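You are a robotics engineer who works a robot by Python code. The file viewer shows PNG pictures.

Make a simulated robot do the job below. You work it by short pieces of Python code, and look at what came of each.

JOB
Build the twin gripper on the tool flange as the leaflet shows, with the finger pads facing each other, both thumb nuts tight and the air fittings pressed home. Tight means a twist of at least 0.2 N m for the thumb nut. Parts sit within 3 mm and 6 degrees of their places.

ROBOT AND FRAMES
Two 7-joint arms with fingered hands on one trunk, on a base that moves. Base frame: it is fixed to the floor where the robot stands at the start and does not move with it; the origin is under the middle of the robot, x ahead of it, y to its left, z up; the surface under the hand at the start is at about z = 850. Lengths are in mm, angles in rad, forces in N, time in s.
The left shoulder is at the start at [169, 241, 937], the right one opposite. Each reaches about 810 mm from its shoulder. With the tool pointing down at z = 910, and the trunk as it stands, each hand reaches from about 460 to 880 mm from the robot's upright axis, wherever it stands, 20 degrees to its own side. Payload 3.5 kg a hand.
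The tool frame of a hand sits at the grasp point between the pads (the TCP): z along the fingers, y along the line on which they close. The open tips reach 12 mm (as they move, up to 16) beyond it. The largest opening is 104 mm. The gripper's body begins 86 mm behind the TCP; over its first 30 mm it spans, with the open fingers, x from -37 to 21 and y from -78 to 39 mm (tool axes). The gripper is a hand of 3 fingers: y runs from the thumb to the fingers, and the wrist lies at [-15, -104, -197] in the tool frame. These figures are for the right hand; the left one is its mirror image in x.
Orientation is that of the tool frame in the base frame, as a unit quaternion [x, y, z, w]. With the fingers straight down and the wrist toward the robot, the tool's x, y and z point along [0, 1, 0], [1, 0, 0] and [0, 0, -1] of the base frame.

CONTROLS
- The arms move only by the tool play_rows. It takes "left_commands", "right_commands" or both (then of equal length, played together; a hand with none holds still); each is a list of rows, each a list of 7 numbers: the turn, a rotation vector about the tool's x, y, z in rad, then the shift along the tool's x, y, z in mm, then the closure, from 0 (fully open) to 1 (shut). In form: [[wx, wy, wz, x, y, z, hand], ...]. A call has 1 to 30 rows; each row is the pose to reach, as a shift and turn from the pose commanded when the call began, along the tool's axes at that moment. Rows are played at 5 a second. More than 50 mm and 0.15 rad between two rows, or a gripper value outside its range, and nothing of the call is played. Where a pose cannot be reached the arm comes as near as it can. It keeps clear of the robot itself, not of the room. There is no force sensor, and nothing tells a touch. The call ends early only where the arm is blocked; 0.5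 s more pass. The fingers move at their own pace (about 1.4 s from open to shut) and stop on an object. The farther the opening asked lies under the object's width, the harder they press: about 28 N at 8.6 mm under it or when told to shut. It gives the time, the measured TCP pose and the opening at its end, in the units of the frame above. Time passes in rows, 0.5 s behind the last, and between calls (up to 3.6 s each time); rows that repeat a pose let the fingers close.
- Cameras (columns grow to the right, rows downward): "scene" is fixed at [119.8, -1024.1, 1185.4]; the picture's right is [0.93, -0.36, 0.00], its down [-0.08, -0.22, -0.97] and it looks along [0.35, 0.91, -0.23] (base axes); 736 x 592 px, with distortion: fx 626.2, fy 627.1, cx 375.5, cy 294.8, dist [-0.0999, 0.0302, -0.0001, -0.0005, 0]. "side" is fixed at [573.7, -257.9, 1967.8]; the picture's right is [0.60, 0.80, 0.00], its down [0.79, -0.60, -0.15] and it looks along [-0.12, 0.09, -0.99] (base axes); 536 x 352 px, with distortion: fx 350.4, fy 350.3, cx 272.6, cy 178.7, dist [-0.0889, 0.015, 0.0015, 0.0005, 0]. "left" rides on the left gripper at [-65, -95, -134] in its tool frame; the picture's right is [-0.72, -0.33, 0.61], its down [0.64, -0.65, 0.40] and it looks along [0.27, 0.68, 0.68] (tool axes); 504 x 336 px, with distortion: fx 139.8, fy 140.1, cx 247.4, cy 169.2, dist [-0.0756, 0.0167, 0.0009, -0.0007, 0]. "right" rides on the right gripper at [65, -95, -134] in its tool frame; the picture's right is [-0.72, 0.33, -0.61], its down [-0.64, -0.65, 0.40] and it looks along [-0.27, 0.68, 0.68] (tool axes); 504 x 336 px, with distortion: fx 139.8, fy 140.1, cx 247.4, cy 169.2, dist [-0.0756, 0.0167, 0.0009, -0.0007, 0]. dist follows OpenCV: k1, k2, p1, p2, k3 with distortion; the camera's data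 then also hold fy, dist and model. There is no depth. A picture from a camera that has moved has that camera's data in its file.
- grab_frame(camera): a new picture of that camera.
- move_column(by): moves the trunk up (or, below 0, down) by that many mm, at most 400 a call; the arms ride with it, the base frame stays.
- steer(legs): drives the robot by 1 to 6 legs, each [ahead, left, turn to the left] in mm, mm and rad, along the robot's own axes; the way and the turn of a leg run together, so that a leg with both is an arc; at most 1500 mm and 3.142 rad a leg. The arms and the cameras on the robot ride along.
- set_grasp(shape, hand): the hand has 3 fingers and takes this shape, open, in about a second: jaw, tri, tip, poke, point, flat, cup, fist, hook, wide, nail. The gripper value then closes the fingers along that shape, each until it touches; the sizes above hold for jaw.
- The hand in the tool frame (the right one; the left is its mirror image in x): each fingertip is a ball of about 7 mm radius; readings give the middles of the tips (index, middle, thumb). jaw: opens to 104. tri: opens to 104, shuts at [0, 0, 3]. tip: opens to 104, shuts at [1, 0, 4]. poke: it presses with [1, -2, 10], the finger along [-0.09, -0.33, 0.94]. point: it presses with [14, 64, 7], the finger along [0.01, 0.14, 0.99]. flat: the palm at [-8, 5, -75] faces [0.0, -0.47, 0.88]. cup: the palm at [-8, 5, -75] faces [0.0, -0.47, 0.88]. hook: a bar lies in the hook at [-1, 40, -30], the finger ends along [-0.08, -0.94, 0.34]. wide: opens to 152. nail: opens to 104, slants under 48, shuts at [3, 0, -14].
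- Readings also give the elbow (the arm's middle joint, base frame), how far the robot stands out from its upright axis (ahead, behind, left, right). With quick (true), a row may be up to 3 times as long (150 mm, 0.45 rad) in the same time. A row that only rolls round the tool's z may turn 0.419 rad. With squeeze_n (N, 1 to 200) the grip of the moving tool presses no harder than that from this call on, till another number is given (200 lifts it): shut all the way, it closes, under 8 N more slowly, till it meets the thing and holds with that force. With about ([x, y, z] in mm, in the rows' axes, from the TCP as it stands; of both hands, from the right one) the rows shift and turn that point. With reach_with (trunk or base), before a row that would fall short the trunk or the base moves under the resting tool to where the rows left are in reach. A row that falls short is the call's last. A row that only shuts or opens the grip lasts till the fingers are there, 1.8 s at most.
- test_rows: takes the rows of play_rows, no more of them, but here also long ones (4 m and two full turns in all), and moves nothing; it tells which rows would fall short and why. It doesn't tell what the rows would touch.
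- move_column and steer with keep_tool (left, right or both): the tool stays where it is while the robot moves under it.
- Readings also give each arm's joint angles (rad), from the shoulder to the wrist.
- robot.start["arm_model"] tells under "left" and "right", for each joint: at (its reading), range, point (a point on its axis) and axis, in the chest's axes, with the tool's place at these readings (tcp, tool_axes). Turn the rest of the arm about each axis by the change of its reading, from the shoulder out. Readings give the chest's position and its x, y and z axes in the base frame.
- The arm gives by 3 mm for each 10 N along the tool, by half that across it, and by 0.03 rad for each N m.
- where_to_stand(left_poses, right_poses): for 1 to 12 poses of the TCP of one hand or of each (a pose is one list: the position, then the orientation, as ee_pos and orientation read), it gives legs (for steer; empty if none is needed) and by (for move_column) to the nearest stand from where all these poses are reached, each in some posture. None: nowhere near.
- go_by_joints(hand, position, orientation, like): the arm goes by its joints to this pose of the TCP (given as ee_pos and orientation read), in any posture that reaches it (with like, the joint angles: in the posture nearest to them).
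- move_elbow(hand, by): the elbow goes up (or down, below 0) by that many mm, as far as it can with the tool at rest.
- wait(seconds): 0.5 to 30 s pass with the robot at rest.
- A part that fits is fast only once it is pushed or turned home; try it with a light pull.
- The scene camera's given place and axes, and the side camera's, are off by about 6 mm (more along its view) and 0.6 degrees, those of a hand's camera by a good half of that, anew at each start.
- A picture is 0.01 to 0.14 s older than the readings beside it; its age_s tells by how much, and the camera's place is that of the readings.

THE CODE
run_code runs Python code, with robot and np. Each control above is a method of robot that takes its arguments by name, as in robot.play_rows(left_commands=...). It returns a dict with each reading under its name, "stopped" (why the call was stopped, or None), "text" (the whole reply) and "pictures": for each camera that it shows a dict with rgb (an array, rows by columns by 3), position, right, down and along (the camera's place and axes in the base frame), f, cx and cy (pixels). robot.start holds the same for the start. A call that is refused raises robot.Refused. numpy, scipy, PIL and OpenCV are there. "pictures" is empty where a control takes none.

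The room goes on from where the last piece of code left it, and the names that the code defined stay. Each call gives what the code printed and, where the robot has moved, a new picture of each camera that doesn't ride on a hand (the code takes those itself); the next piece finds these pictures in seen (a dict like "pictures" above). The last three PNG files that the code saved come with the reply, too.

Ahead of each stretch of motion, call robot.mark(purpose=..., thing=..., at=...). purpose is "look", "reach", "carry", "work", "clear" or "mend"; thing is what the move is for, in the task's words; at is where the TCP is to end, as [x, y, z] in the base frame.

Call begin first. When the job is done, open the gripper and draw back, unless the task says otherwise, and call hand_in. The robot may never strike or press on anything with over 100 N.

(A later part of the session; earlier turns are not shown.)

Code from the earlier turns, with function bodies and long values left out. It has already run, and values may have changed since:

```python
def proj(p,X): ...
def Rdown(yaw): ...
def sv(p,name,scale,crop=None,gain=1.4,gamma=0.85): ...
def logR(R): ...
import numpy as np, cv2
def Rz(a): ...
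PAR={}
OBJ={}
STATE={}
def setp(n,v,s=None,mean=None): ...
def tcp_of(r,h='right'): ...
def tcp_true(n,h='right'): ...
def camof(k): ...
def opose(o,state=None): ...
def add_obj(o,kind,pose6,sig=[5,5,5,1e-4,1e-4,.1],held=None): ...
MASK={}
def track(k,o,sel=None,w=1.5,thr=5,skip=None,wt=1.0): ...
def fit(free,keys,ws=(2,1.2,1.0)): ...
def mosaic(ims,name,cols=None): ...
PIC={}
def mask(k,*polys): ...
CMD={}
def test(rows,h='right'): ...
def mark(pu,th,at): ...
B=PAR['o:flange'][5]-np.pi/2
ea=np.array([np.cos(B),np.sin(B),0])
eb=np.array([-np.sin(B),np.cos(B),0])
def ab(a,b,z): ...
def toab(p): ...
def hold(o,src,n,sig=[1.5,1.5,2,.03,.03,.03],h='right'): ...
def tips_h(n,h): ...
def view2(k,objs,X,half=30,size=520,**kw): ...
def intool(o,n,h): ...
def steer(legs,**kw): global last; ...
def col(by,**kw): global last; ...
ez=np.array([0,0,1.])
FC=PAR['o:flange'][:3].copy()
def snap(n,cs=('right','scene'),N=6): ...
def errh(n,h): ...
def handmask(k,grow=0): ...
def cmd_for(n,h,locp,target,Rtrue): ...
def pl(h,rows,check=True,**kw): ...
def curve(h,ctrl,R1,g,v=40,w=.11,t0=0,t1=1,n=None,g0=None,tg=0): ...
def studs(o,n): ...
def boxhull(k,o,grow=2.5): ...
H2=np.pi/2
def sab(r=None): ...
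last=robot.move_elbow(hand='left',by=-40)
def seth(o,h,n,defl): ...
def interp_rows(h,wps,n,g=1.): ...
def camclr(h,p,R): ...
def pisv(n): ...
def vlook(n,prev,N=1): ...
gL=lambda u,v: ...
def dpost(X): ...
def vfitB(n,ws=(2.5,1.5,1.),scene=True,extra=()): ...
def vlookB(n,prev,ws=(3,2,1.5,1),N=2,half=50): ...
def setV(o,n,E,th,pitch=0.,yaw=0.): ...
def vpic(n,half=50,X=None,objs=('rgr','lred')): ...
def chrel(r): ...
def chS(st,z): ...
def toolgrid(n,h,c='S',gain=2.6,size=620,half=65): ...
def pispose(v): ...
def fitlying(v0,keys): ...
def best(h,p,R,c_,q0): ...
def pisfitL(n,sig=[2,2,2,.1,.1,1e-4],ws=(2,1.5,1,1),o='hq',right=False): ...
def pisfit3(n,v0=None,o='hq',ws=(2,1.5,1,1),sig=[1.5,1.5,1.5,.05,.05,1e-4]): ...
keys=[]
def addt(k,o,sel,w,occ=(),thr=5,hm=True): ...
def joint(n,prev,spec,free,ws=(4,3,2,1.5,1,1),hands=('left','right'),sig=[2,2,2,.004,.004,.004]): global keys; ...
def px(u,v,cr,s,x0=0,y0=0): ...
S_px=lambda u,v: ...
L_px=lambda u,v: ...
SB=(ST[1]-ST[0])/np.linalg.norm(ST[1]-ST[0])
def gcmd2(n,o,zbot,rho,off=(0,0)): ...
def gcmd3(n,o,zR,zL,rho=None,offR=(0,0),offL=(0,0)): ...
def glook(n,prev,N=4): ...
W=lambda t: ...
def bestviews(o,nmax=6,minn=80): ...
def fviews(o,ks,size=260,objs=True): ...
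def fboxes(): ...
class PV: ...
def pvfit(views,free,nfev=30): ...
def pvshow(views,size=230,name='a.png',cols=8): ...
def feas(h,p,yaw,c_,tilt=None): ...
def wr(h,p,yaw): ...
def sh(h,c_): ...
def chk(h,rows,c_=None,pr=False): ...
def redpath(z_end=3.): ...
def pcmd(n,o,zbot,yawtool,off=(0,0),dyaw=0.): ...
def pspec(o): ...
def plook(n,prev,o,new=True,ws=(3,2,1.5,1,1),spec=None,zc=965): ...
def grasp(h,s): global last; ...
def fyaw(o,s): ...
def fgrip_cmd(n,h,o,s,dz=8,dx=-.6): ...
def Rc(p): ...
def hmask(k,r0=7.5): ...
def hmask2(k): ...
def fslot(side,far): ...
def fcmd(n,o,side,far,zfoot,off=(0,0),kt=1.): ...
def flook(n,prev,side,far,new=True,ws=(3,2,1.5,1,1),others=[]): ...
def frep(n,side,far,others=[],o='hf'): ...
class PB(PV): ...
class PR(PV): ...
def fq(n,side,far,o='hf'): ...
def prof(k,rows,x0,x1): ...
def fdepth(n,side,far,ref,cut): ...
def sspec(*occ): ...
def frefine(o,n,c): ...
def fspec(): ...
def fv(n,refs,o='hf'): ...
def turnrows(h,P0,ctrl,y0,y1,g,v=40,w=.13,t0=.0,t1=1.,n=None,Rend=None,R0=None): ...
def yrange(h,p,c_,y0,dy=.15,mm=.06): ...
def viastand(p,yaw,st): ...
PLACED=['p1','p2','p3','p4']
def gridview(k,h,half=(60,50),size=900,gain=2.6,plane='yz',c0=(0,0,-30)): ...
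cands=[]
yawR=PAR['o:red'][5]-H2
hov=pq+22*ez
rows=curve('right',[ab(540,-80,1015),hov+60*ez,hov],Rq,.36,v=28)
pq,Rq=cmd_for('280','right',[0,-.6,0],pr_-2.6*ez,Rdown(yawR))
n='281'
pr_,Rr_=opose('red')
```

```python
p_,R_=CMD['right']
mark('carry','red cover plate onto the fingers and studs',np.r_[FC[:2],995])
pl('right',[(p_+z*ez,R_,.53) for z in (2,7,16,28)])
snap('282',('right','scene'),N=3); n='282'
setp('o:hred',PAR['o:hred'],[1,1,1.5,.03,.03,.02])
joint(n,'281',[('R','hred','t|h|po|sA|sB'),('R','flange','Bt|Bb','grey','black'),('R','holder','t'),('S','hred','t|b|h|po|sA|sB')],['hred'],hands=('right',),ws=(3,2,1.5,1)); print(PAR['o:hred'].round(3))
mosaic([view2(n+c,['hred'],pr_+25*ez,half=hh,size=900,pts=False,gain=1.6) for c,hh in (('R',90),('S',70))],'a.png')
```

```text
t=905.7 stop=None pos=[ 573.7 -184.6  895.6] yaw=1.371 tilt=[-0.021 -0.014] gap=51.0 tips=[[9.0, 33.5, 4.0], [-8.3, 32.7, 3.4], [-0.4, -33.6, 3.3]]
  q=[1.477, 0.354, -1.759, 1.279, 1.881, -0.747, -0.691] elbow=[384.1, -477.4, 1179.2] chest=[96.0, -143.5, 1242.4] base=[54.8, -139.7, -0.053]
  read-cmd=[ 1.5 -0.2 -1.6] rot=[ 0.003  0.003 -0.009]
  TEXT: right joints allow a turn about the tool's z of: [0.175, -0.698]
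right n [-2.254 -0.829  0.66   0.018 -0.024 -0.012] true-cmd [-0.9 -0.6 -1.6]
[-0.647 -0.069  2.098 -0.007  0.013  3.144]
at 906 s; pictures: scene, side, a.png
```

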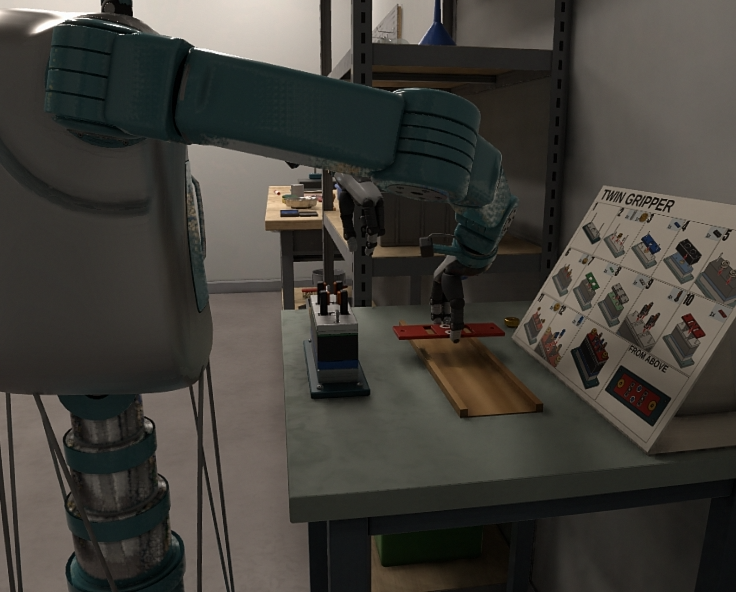

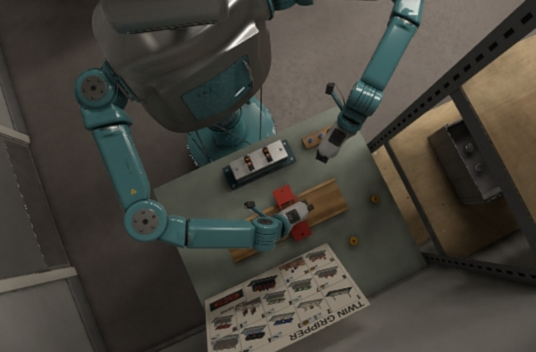

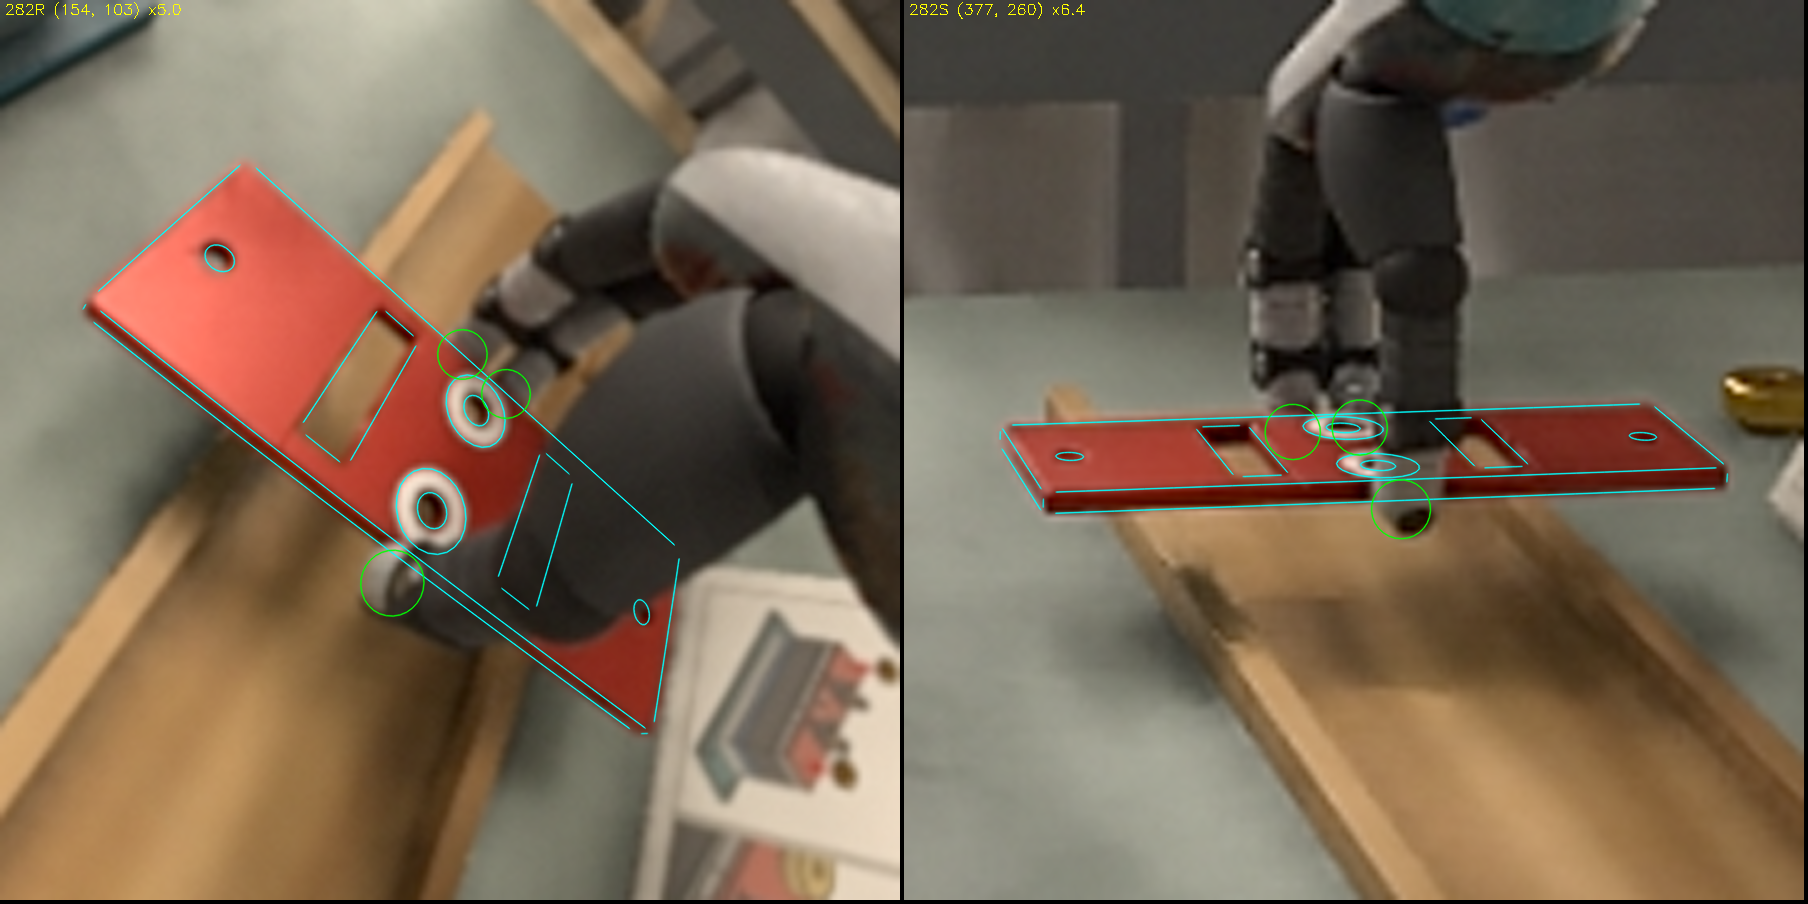

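```python
pl_,Rl_=intool('hred','282','right'); fy=np.arctan2(SB[1],SB[0])
Rt=max((Rz(fy)@Rl_.T,Rz(fy+np.pi)@Rl_.T),key=lambda Q:np.trace(Q.T@Rdown(B)))
pq,Rq=cmd_for('245','right',pl_,np.r_[FC[:2],992+5.2],Rt); print(toab(pq),logR(Rq@Rdown(B).T),errh('245','right'))
p_=CMD['right'][0]
rows=curve('right',[p_+95*ez,ab(545,-85,1028),pq+22*ez,pq],Rq,.53,v=24,w=.11,t0=.05,t1=.88); chk('right',rows)
print([(toab(r_[0]).round().tolist(),round(min((toab(r_[0]+s*87*r_[1][:,0]+t*28*r_[1][:,1]))[0] for s in (-1,1) for t in (-1,1)))) for r_ in rows])
pl('right',rows)
def pspec(o): 
    oc=[o]+PLACED
    return [('R','flange','Bt|Bb',o,'grey','black'),('R','holder','t'),('R',o,'t|h|sA|sB|po'),('R','grey','t',*oc),('L','flange','Bt|Bb',o,'grey','black'),('L','grey','t',*oc),('L','holder','t'),('L',o,'t|h|sA|sB|po|b'),('S',o,'t|b|v|h|po'),('L','nutL','ot|in|ob|os'),('R','nutL','ot|in|ob|os'),('R','nutR','ot|in|ob|os')]
snap('283',('right','left','scene'),N=4)
setp('n:283:left',PAR['n:279:left'],[2,2,2,.004,.004,.004]); setp('n:283:right',PAR['n:245:right'],[3,3,3,.006,.006,.006])
plook('283',None,'hred',new=False,ws=(4,3,2,1.5,1,1),zc=978)
```

```text
[412.3 -85.2 995.5] [-0.024 -0.006  0.008] [ 0.053 -0.343 -0.378]
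right 19 steps [14.56  0.11] err 0.0 marg 0.21 shelf 304 q [ 1.91  0.04 -1.91  2.3   1.11 -1.68  2.44] elbow [ 473. -292. 1303.]
[([598.0, -58.0, 904.0], 511), ([597.0, -59.0, 919.0], 509), ([595.0, -60.0, 933.0], 505), ([591.0, -62.0, 947.0], 499), ([585.0, -63.0, 960.0], 493), ([577.0, -66.0, 972.0], 486), ([567.0, -68.0, 983.0], 478), ([555.0, -71.0, 991.0], 470), ([543.0, -73.0, 998.0], 461), ([529.0, -75.0, 1003.0], 453), ([516.0, -77.0, 1007.0], 445), ([501.0, -79.0, 1010.0], 437), ([487.0, -81.0, 1012.0], 430), ([472.0, -82.0, 1012.0], 423), ([458.0, -83.0, 1012.0], 417), ([444.0, -84.0, 1010.0], 412), ([429.0, -85.0, 1007.0], 401), ([416.0, -85.0, 1001.0], 387), ([412.0, -85.0, 996.0], 384)]
t=910.1 stop=None pos=[ 386.8 -167.5  994.2] yaw=-0.224 tilt=[ 0.006 -0.013] gap=51.0 tips=[[9.0, 33.5, 4.0], [-8.3, 32.7, 3.4], [0.5, -34.1, 3.3]]
  q=[1.808, 0.073, -1.834, 2.295, 1.07, -1.787, 2.395] elbow=[406.2, -396.5, 1270.0] chest=[96.9, -142.8, 1238.9] base=[54.8, -139.7, -0.053]
  read-cmd=[ 2.1  3.5 -1.3] rot=[ 0.01   0.001 -0.017]
  TEXT: right joints allow a turn about the tool's z of: [0.698, -0.349]
left n [-0.05  -0.44   2.422  0.006  0.003  0.001] true-cmd [ 1.8 -2.9  2.6]
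right n [-0.632 -0.768  1.82   0.003  0.006 -0.001] true-cmd [ 0.7  2.  -0.1]
 hole-stud [ -2.5   3.  110. ] hole-stud [  2.2   2.9 108.3] normal [-0.018  0.012  1.   ]
[-1.22  -0.469  1.152  0.015  0.001  3.121]
at 910 s; pictures: scene, side, a.png
```

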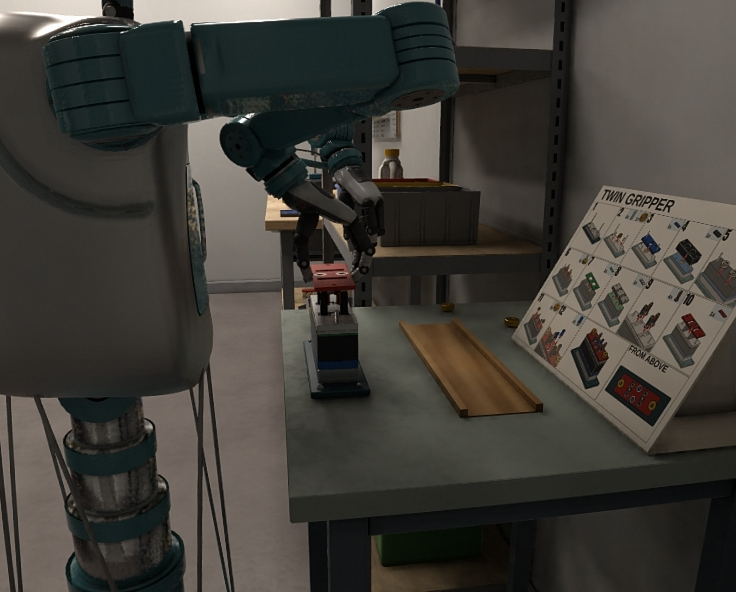

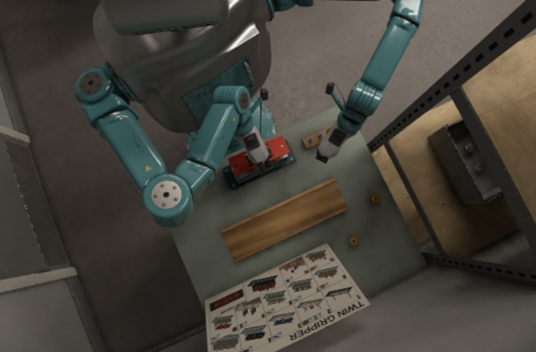

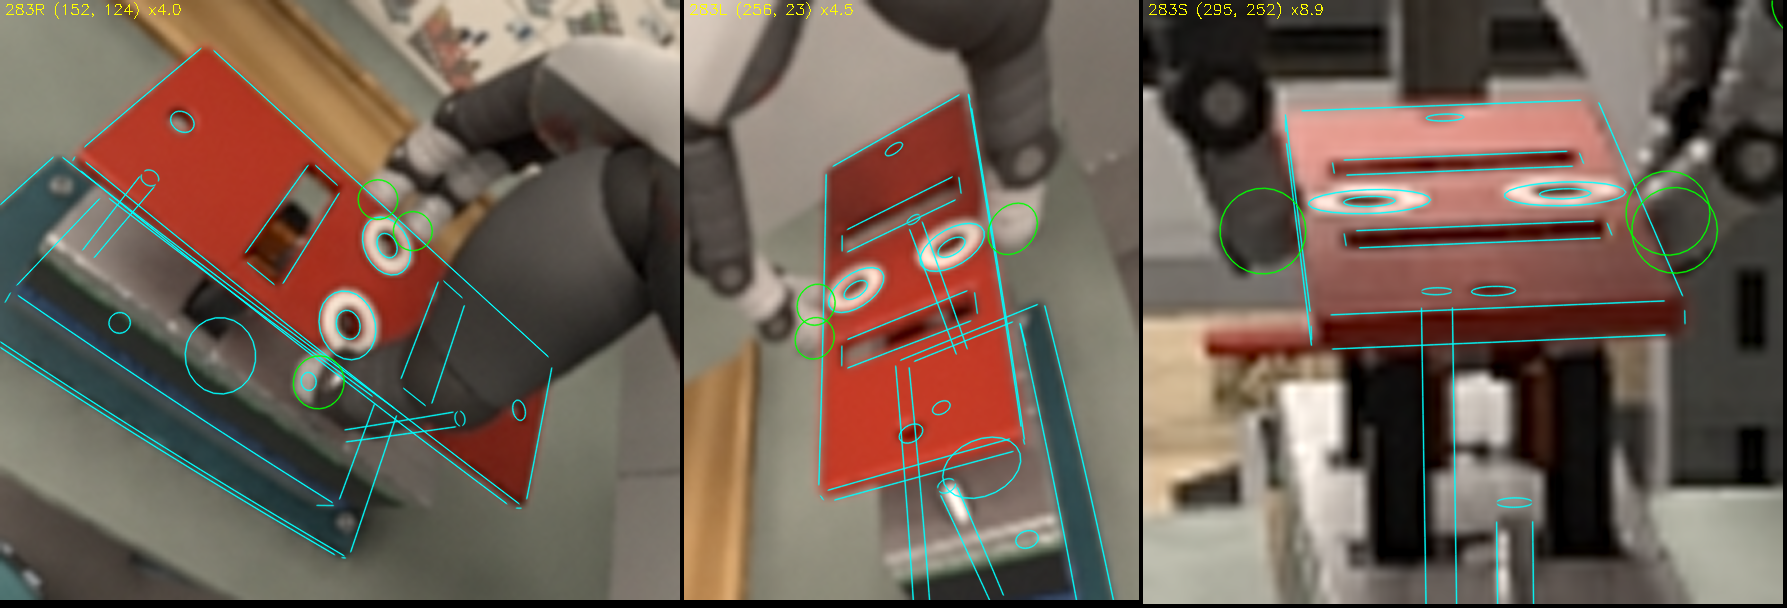

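```python
pq,Rq=pcmd('283','hred',983.6,B)
pl('right',interp_rows('right',[(pq+2.5*ez,Rq),(pq,Rq)],4,g=.53))
plook('284','283','hred',zc=975)
# where the finger tops really are
for o in PLACED:
    PAR['o:'+o][2]=980
```

```text
t=911.2 stop=None pos=[ 386.8 -171.9  987.4] yaw=-0.190 tilt=[-0.007 -0.001] gap=51.0 tips=[[9.0, 33.5, 4.0], [-8.3, 32.7, 3.4], [0.5, -34.1, 3.3]]
  q=[1.798, 0.103, -1.857, 2.314, 1.028, -1.751, 2.368] elbow=[404.2, -404.1, 1264.0] chest=[96.9, -142.9, 1238.9] base=[54.8, -139.7, -0.053]
  read-cmd=[ 2.5  2.1 -0.3] rot=[ 0.007 -0.001 -0.015]
  TEXT: right joints allow a turn about the tool's z of: [0.698, -0.349]
left n [-0.226  0.008  2.531  0.004  0.001  0.001] true-cmd [ 1.7 -2.5  2.8]
right n [-0.533 -0.172  1.055  0.001  0.001 -0.002] true-cmd [1.  1.8 0.9]
 hole-stud [  1.2  -0.1 102.3] hole-stud [  0.1  -0.1 102.2] normal [-0.  0.  1.]
[-1.173 -0.102  1.097  0.007  0.003  3.127]
at 911 s; pictures: scene, side, a.png
```

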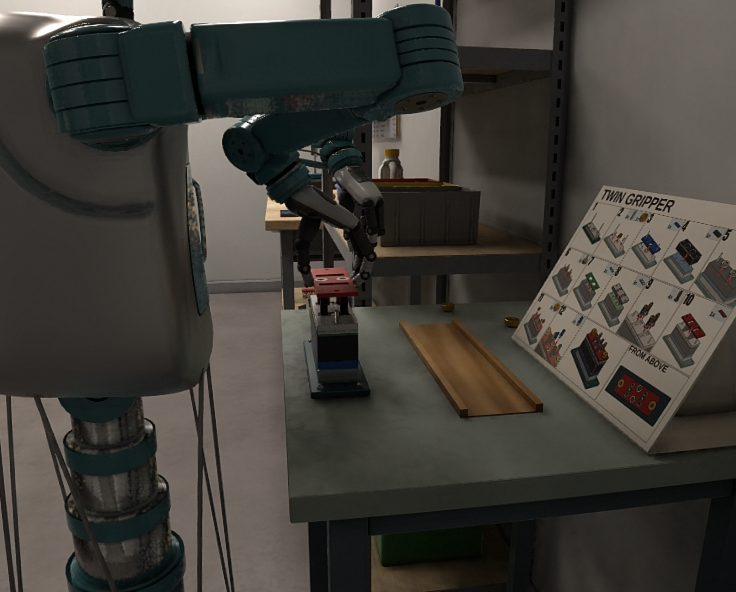

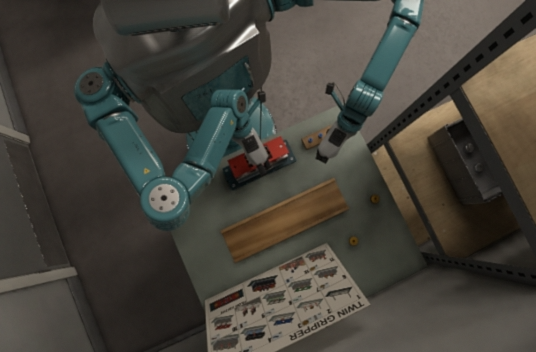

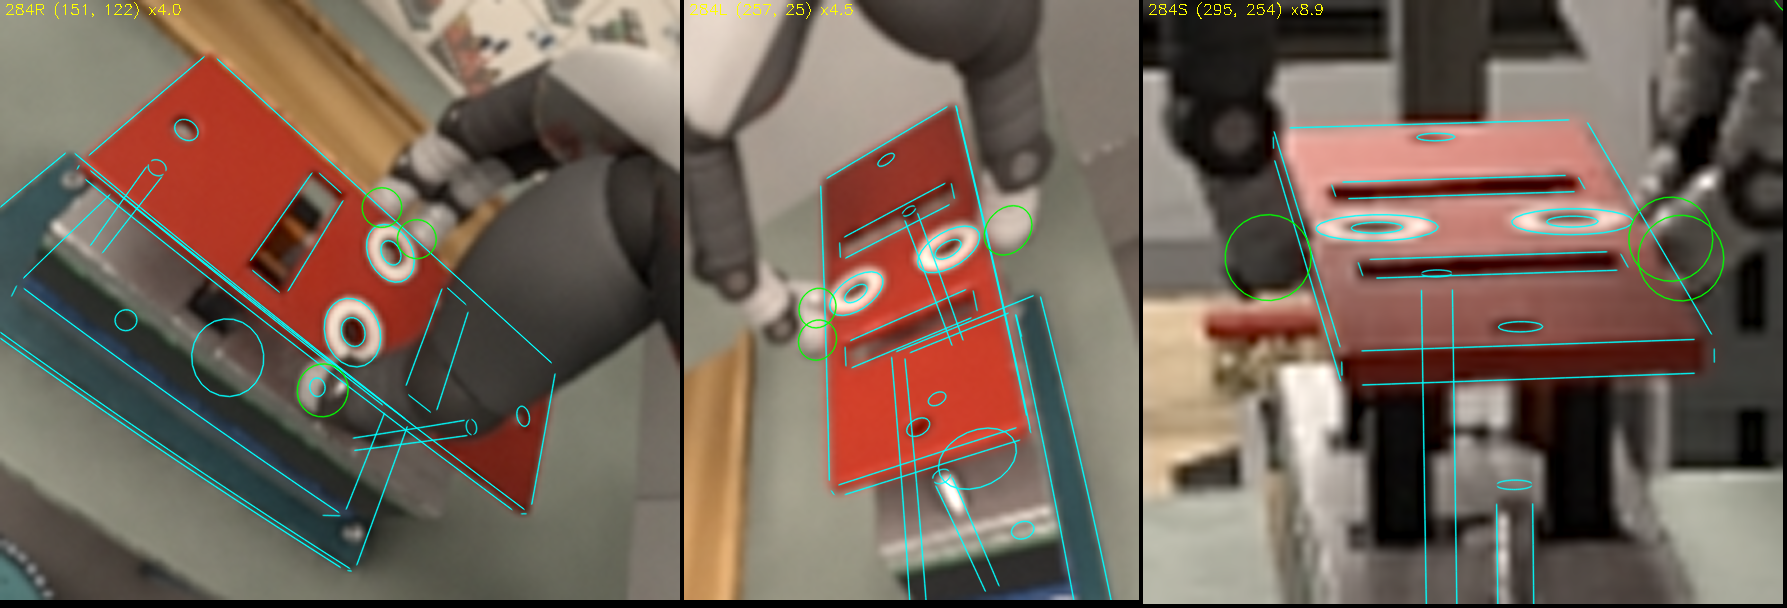

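```python
pq,Rq=pcmd('284','hred',984,B,off=(0,-.1))
mark('work','red cover plate onto the fingers and studs',pq-37*ez)
pl('right',[(pq-z*ez,Rq,.53) for z in (0,2,4,6,9,13,16)])
plook('285','284','hred',zc=968)
```

```text
TEST: right hand would fall short: row 6, 7 (row 6: the arm would meet the robot's body; short by 7.0 mm and 0.0 rad; the last pose is in reach with the trunk moved by -50.0 mm; with reach_with the robot looks for a place from which the rows are in reach)
Traceback (most recent call last):
  File "code616", line 3, in <module>
    pl('right',[(pq-z*ez,Rq,.53) for z in (0,2,4,6,9,13,16)])
    ~~^^^^^^^^^^^^^^^^^^^^^^^^^^^^^^^^^^^^^^^^^^^^^^^^^^^^^^^
  File "code187", line 24, in pl
    r=play(rows,check=check,quiet=True,**kw) if h=='right' else play(None,left=rows,check=check,quiet=True,**kw); brief(last,h); return r
      ~~~~^^^^^^^^^^^^^^^^^^^^^^^^^^^^^^^^^^
  File "code21", line 25, in play
    if rows is not None and check and not test(rows): raise RuntimeError('not in reach')
                                                      ^^^^^^^^^^^^^^^^^^^^^^^^^^^^^^^^^^
RuntimeError: not in reach
at 911 s; pictures: scene, side
```

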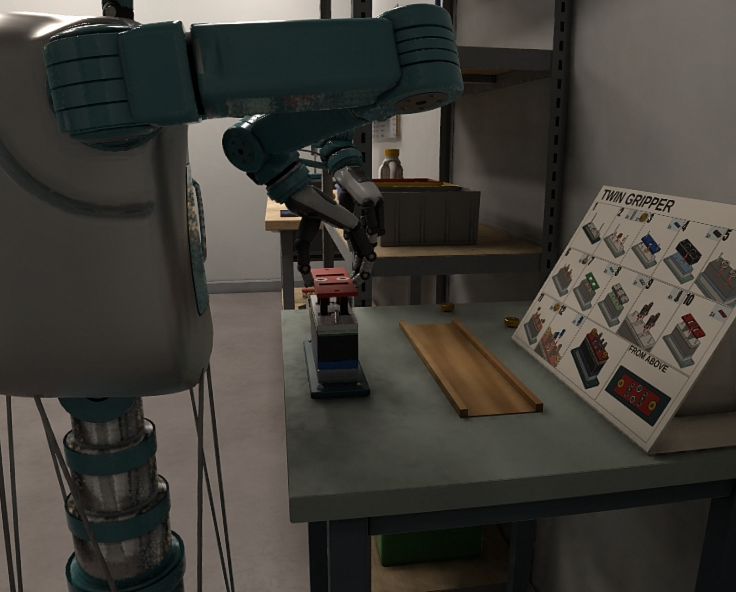

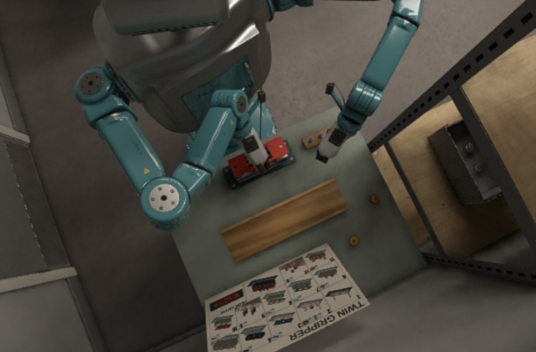

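```python
p_,R_=CMD['right']
mark('carry','red cover plate onto the fingers and studs',p_+6*ez)
pl('right',[(p_+3*ez,R_,.53),(p_+6*ez,R_,.53)])
b0={h:tcp_of(last,h)[0] for h in ('left','right')}
col(-45,keep_tool='both')
print({h:(tcp_of(last,h)[0]-b0[h]).round(1) for h in b0})
print(test([(pq-z*ez,Rq,.53) for z in (-5,0,10,20,30,40,44)]))
```

```text
t=911.9 stop=None pos=[ 386.  -170.8  991.6] yaw=-0.191 tilt=[-0.007 -0.001] gap=51.0 tips=[[9.0, 33.5, 4.0], [-8.3, 32.7, 3.4], [0.5, -34.1, 3.3]]
  q=[1.806, 0.106, -1.84, 2.318, 1.045, -1.758, 2.363] elbow=[406.2, -406.0, 1269.8] chest=[96.9, -142.8, 1238.9] base=[54.8, -139.7, -0.053]
  read-cmd=[ 1.7  3.2 -2.1] rot=[ 0.007 -0.001 -0.017]
  TEXT: right joints allow a turn about the tool's z of: [0.698, -0.349]
dz -47.40000000000009 [-287.0, 467.0]
t=913.4 stop=None pos=[ 386.5 -171.8  992.9] yaw=-0.190 tilt=[-0.006 -0.002] gap=51.1 tips=[[9.0, 33.5, 4.0], [-8.3, 32.7, 3.4], [0.5, -34.1, 2.6]]
  q=[1.915, 0.113, -1.693, 2.363, 1.201, -1.824, 2.356] elbow=[412.0, -406.1, 1248.6] chest=[111.7, -144.5, 1191.5] base=[54.8, -139.7, -0.053]
  read-cmd=[ 2.2  2.2 -0.8] rot=[ 0.006 -0.002 -0.015]
t=913.4 stop=None pos=[ 489.7   -9.7 1003.4] yaw=-1.187 tilt=[-0.01   0.018] gap=24.6 tips=[[-0.1, 21.2, 5.0], [8.2, -3.7, -47.2], [-0.2, -21.8, 3.0]]
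  q=[2.124, 1.009, -2.014, 2.164, 1.738, -0.754, -0.058] elbow=[327.5, 327.1, 1251.3] chest=[111.7, -144.5, 1191.5] base=[54.8, -139.7, -0.053]
  read-cmd=[ 2.5 -2.2  0.7] rot=[0.02  0.006 0.006]
[461.0, 240.0, 552.0, 316.0]
{'left': array([0.2, 0.2, 0.4]), 'right': array([ 0.5, -1. ,  1.3])}
TEST: right hand would fall short: row 4, 5, 6, 7 (row 4: the arm would meet the robot's body; short by 4.0 mm and 0.0 rad; the last pose is in reach with the trunk moved by -100.0 mm; with reach_with the robot looks for a place from which the rows are in reach)
False
at 913 s; pictures: scene, side
```

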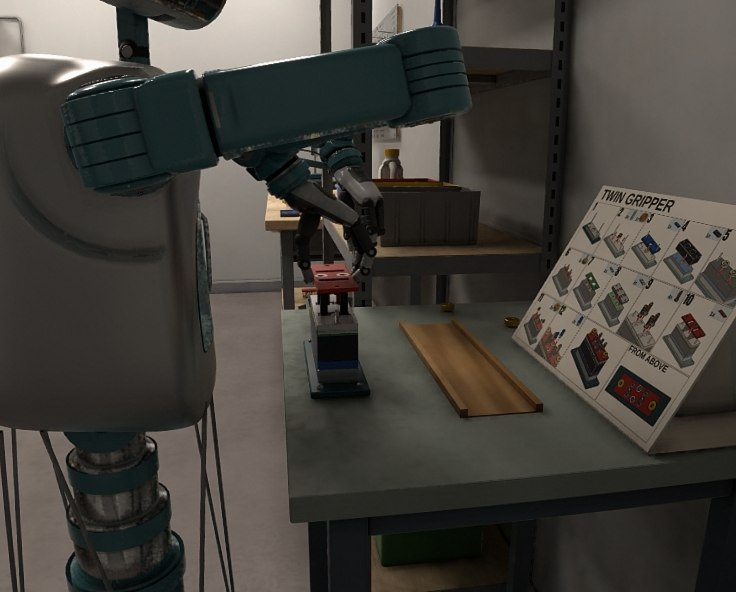

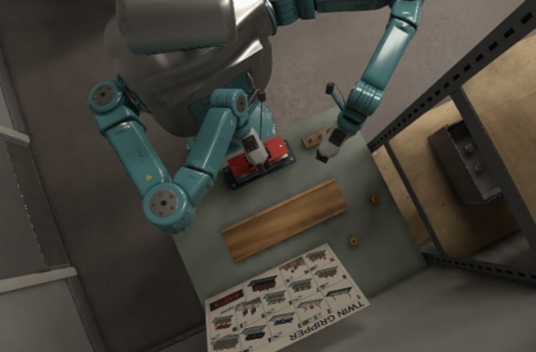

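```python
b0={h:tcp_of(last,h)[0] for h in ('left','right')}
steer([[-35,0,0]],keep_tool='both')
print(sab(),{h:(tcp_of(last,h)[0]-b0[h]).round(1) for h in b0})
print(test([(pq-z*ez,Rq,.53) for z in (-5,0,10,20,30,40,44)]))
plook('285','284','hred',zc=975,ws=(4,3,2,1.5,1,1))
```

```text
t=914.8 stop=None pos=[ 386.2 -172.1  992.4] yaw=-0.190 tilt=[-0.007 -0.001] gap=51.1 tips=[[9.0, 33.5, 4.0], [-8.3, 32.7, 3.4], [0.5, -34.1, 2.6]]
  q=[1.911, 0.176, -1.714, 2.281, 1.15, -1.763, 2.224] elbow=[376.0, -424.2, 1244.6] chest=[75.1, -141.6, 1192.3] base=[22.3, -138.2, -0.054]
  read-cmd=[ 1.9  1.9 -1.3] rot=[ 0.007 -0.001 -0.015]
t=914.8 stop=None pos=[ 488.3   -9.  1001.8] yaw=-1.187 tilt=[-0.01   0.018] gap=24.6 tips=[[-0.1, 21.2, 5.0], [8.2, -3.7, -47.2], [-0.2, -21.8, 3.0]]
  q=[2.07, 0.946, -1.974, 2.016, 1.817, -0.768, -0.171] elbow=[304.7, 321.0, 1246.9] chest=[75.1, -141.6, 1192.3] base=[22.3, -138.2, -0.054]
  read-cmd=[ 1.1 -1.5 -0.9] rot=[0.02  0.006 0.006]
[497.0, 240.0, 541.0, 334.0]
[  51.2   -130.3      0.162] {'left': array([-1.4,  0.7, -1.6]), 'right': array([-0.3, -0.3, -0.5])}
True
left n [ 0.246 -0.345  2.935  0.003 -0.001  0.002] true-cmd [ 1.6 -1.5  2. ]
right n [-0.226 -0.691  1.195  0.002  0.002 -0.002] true-cmd [0.9 1.  0.1]
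 hole-stud [  1.6  -1.2 107.7] hole-stud [ -0.4  -1.2 107.6] normal [0.002 0.001 1.   ]
[-0.977 -0.245  1.259  0.007  0.002  3.134]
at 915 s; pictures: scene, side, a.png
```

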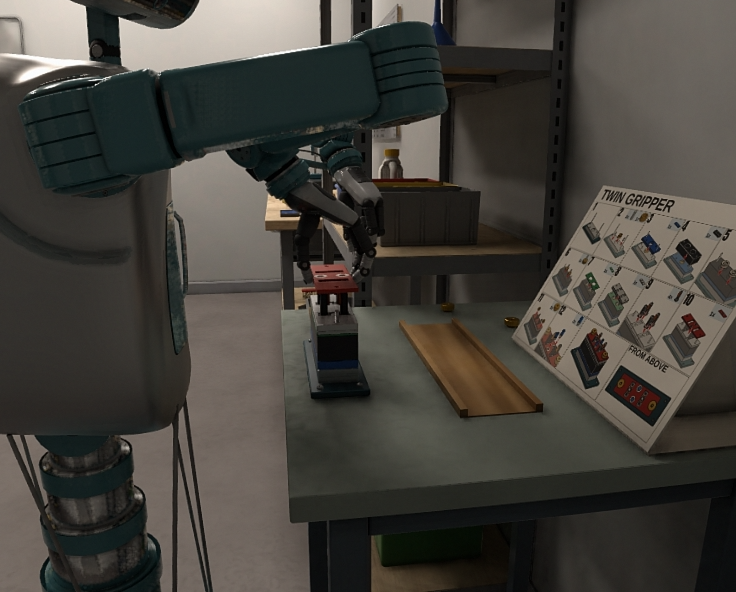

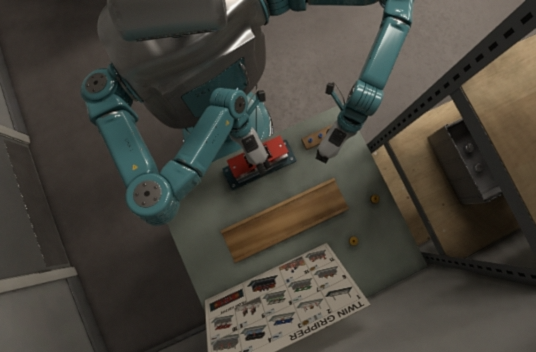

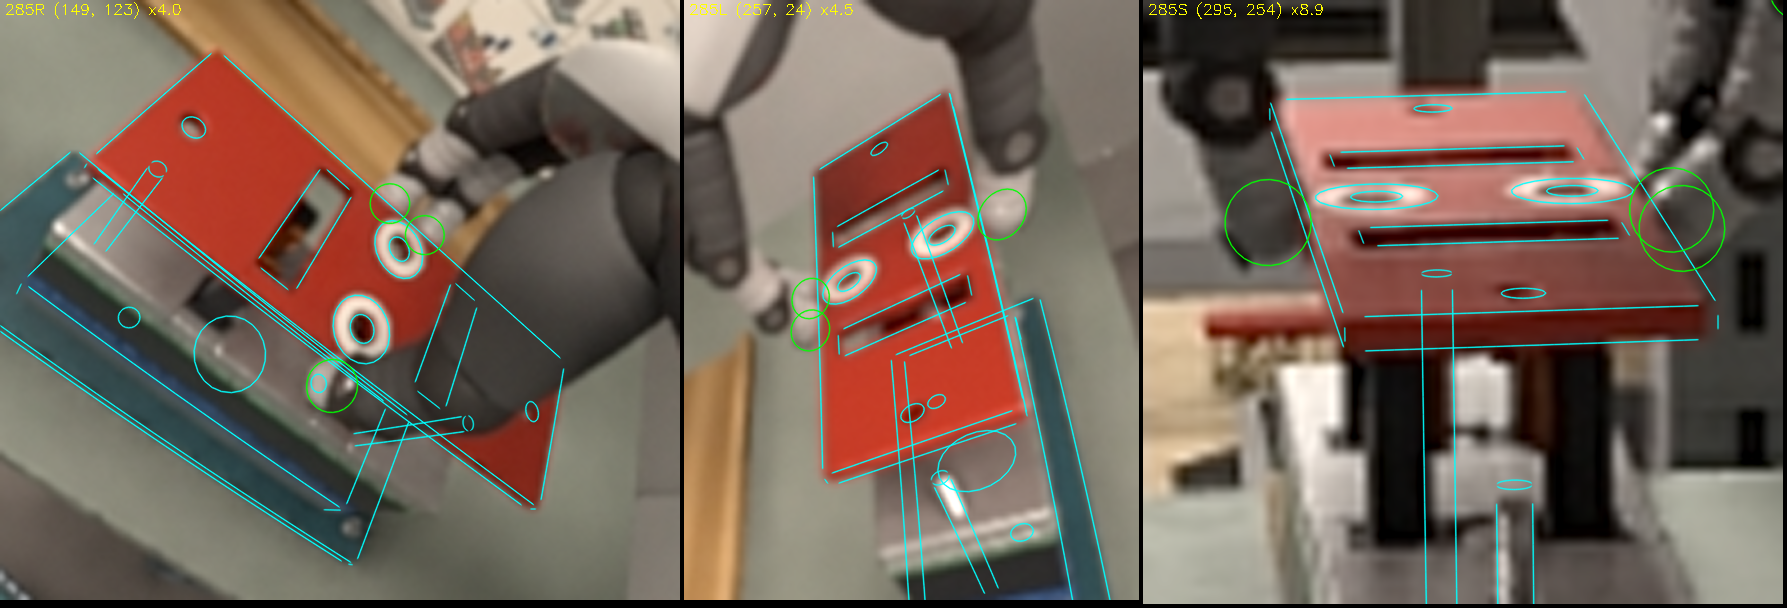

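```python
def sonly(n,o,sel='t|b|v|h|po|sA|sB'):
    global keys
    p,R=opose(o,n); yaw=np.arctan2(R[1,0],R[0,0]); w=logR(R@Rz(-yaw)); add_obj('tmp',OBJ[o]['kind'],np.r_[p,w[:2],yaw],[.9,.9,1.5,.004,.004,.03]); keys=[]
    addt(n+'S','tmp',sel,1.5); fit(['o:tmp'],keys,ws=(1.5,1,1)); studs('tmp',n)
for n_ in ('284','285'): studs('hred',n_); sonly(n_,'hred')
mosaic([view2('285S',['tmp'],np.r_[FC[:2],985],half=(30,20),size=1100,pts=True),view2('285S',[],np.r_[FC[:2],985],half=(26,34),size=800,lines=False,gain=2)],'a.png')
```

```text
hole-stud [  1.5  -0.3 102.5] hole-stud [ -0.5  -0.3 102.4] normal [-0.     0.001  1.   ]
 hole-stud [  0.1  -0.1 102.3] hole-stud [  0.8  -0.1 102.1] normal [-0.006  0.001  1.   ]
 hole-stud [  1.6  -1.2 107.7] hole-stud [ -0.4  -1.2 107.6] normal [0.002 0.001 1.   ]
 hole-stud [  0.   -0.8 107.7] hole-stud [ -0.4  -0.8 107.6] normal [-0.005  0.001  1.   ]
at 915 s; pictures: a.png
```

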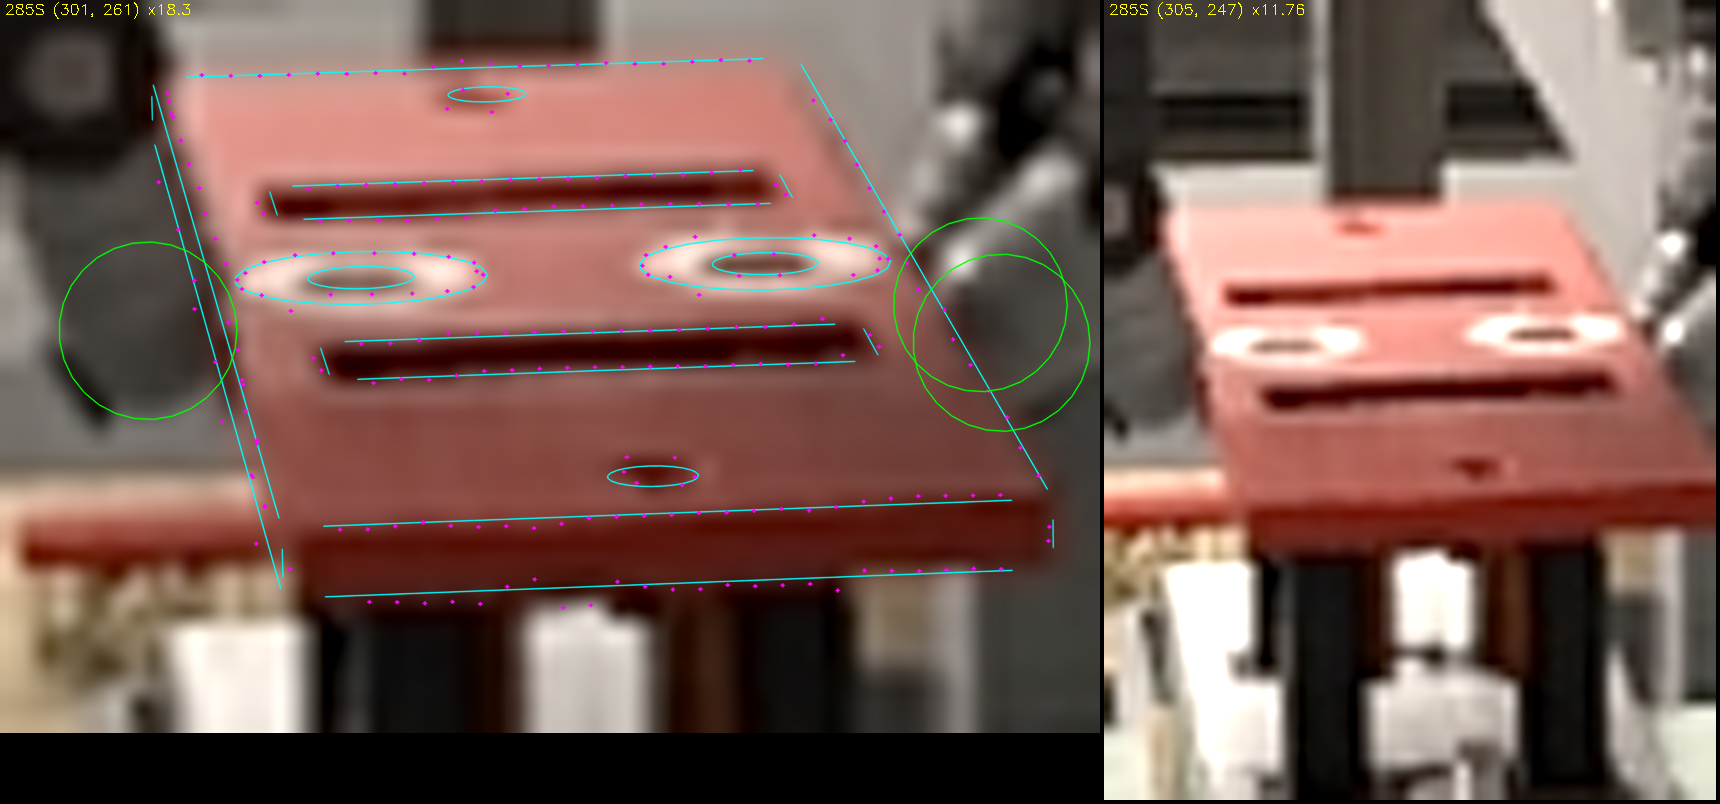

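```python
p_,R_=CMD['right']; pq=p_+.25*ea+1.1*eb; Rq=Rz(-.004)@R_
mark('work','red cover plate onto the fingers and studs',pq-43*ez)
pl('right',[(pq-z*ez,Rq,.53) for z in (2,5.5,8,10,12,15,19,22)])
plook('286','285','hred',zc=968); sonly('286','hred')
```

```text
t=916.6 stop=None pos=[ 385.  -170.8  971.1] yaw=-0.191 tilt=[-0.007 -0.001] gap=51.1 tips=[[9.0, 33.5, 4.0], [-8.3, 32.7, 3.4], [0.5, -34.1, 2.6]]
  q=[1.868, 0.162, -1.766, 2.274, 1.084, -1.751, 2.246] elbow=[378.6, -422.0, 1231.4] chest=[74.6, -141.6, 1192.4] base=[22.2, -138.2, -0.054]
  read-cmd=[ 0.2  2.1 -0.6] rot=[ 0.007 -0.001 -0.013]
  TEXT: right joints allow a turn about the tool's z of: [0.873, -4.887]
left n [ 0.565  1.08   0.114 -0.002 -0.002 -0.001] true-cmd [ 1.6 -0.4  0.5]
right n [-0.702  0.745  0.322 -0.001  0.001 -0.003] true-cmd [ 0.3  2.5 -0.3]
 hole-stud [ 1.2  1.1 87.9] hole-stud [-2.   0.9 82.8] normal [0.01  0.035 0.999]
[-0.893 -0.524  1.338 -0.005 -0.03   3.144]
 hole-stud [ 1.   1.2 87.9] hole-stud [-2.1  1.1 82.8] normal [0.004 0.035 0.999]
at 917 s; pictures: scene, side, a.png
```

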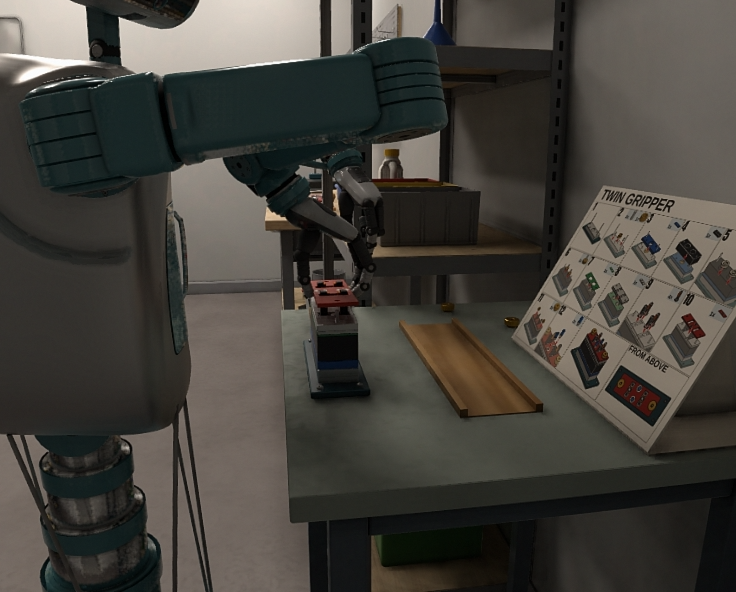

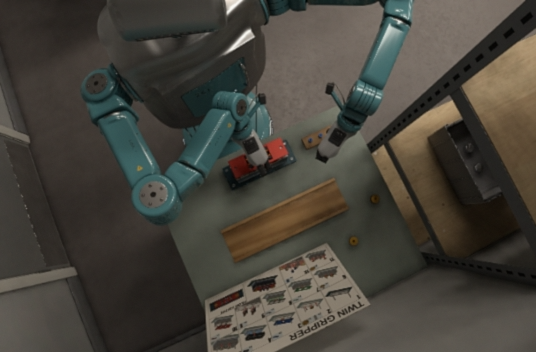

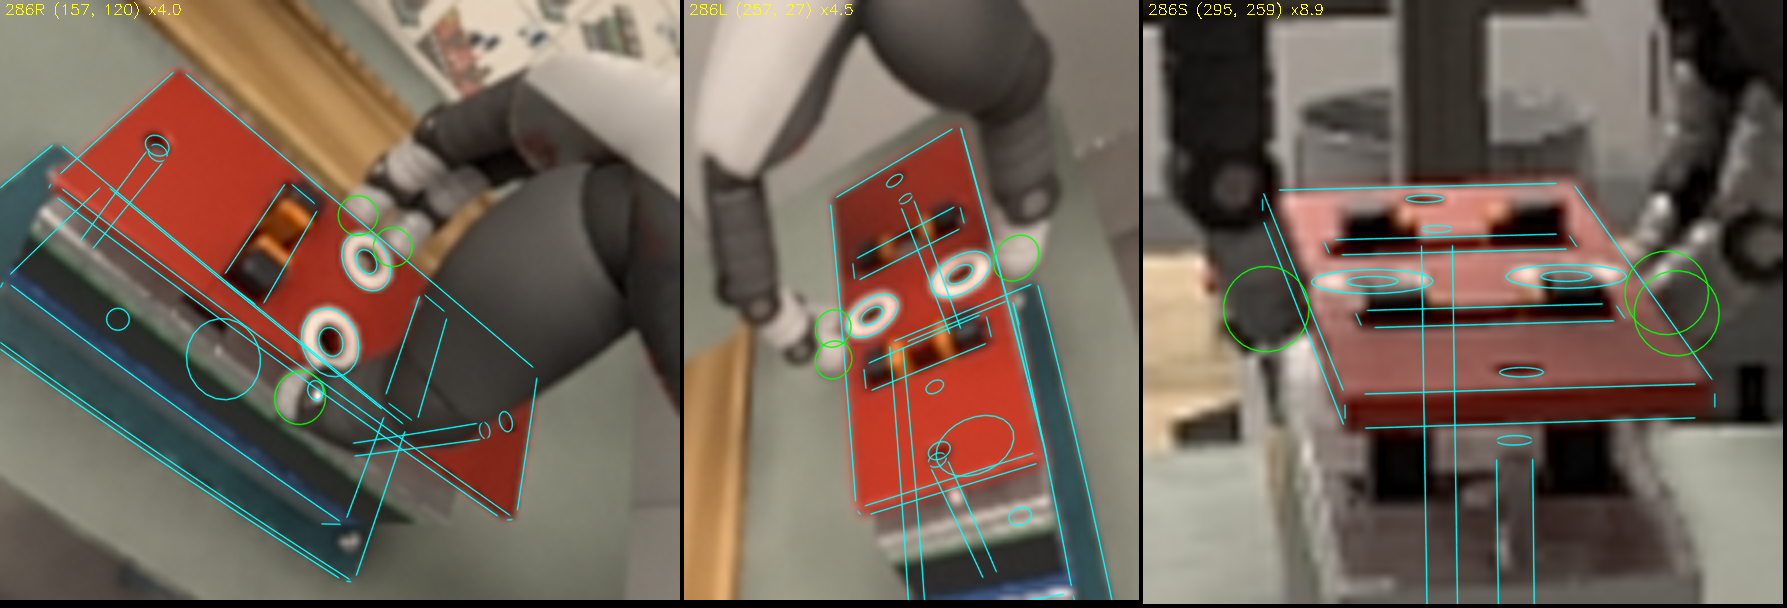

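```python
def topmask(k,zlo):
    cam=camof(k); P=[]
    for o in PLACED:
        p,R=opose(o); C=np.array([[x,y,z] for x in (-6.3,7.6) for y in (-6.2,6.2) for z in (zlo-980,.8)])@R.T+p
        P.append(cv2.convexHull(proj(cam,C).astype(np.float32))[:,0])
    return P
def redfit(n,prev,zlo,ws=(2,1.5,1,1),o='hred',sig=[1,1,1,.02,.03,.02]):
    global keys
    keys=[]; setp('o:'+o,PAR['o:'+o],sig)
    setp('n:%s:left'%n,PAR['n:%s:left'%prev],[1,1,1,.002,.002,.002]); setp('n:%s:right'%n,PAR['n:%s:right'%prev],[1.5,1.5,1.5,.003,.003,.003])
    for c,oo,sel,*occ in pspec(o):
        k=n+c
        if oo=='grey': continue
        if c in 'LR': handmask(k)
        else: MASK.pop(k,None)
        for q_ in occ: mask(k,boxhull(k,q_))
        if oo==o:
            mask(k,*topmask(k,zlo))
            if c!='R':
                for t in tips_h(n,'right'): u=proj(camof(k),t)[0]; cv2.circle(MASK[k],tuple(u.round().astype(int).tolist()),6,1,-1)
        track(k,oo,sel=sel,w=ws[0]); keys.append((k,oo))
    fit(['n:%s:left'%n,'n:%s:right'%n,'o:'+o],keys,ws=ws); print(PAR['n:%s:left'%n].round(3),PAR['n:%s:right'%n].round(3),PAR['o:'+o].round(3)); studs(o,n)
    X=np.r_[FC[:2],zlo]
    mosaic([view2(n+'R',[o],X,half=(70,65),size=680,pts=True),view2(n+'L',[o],X,half=(36,50),size=640,pts=True),view2(n+'S',[o],X,half=(30,22),size=760,pts=True,gain=2)],'a.png')
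PAR['o:hred'][:]=[-.98,-.25,1.26,.007,-.02,3.134]
redfit('286','285',972)
```

```text
[ 0.44   0.689  1.353  0.003 -0.001  0.001] [ 0.051  0.292  0.369 -0.001  0.001  0.   ] [-0.826 -1.035  1.428 -0.007 -0.029  3.137]
 hole-stud [ 1.3  0.7 87.9] hole-stud [-1.5  0.6 83.1] normal [0.012 0.033 0.999]
at 917 s; pictures: a.png
```

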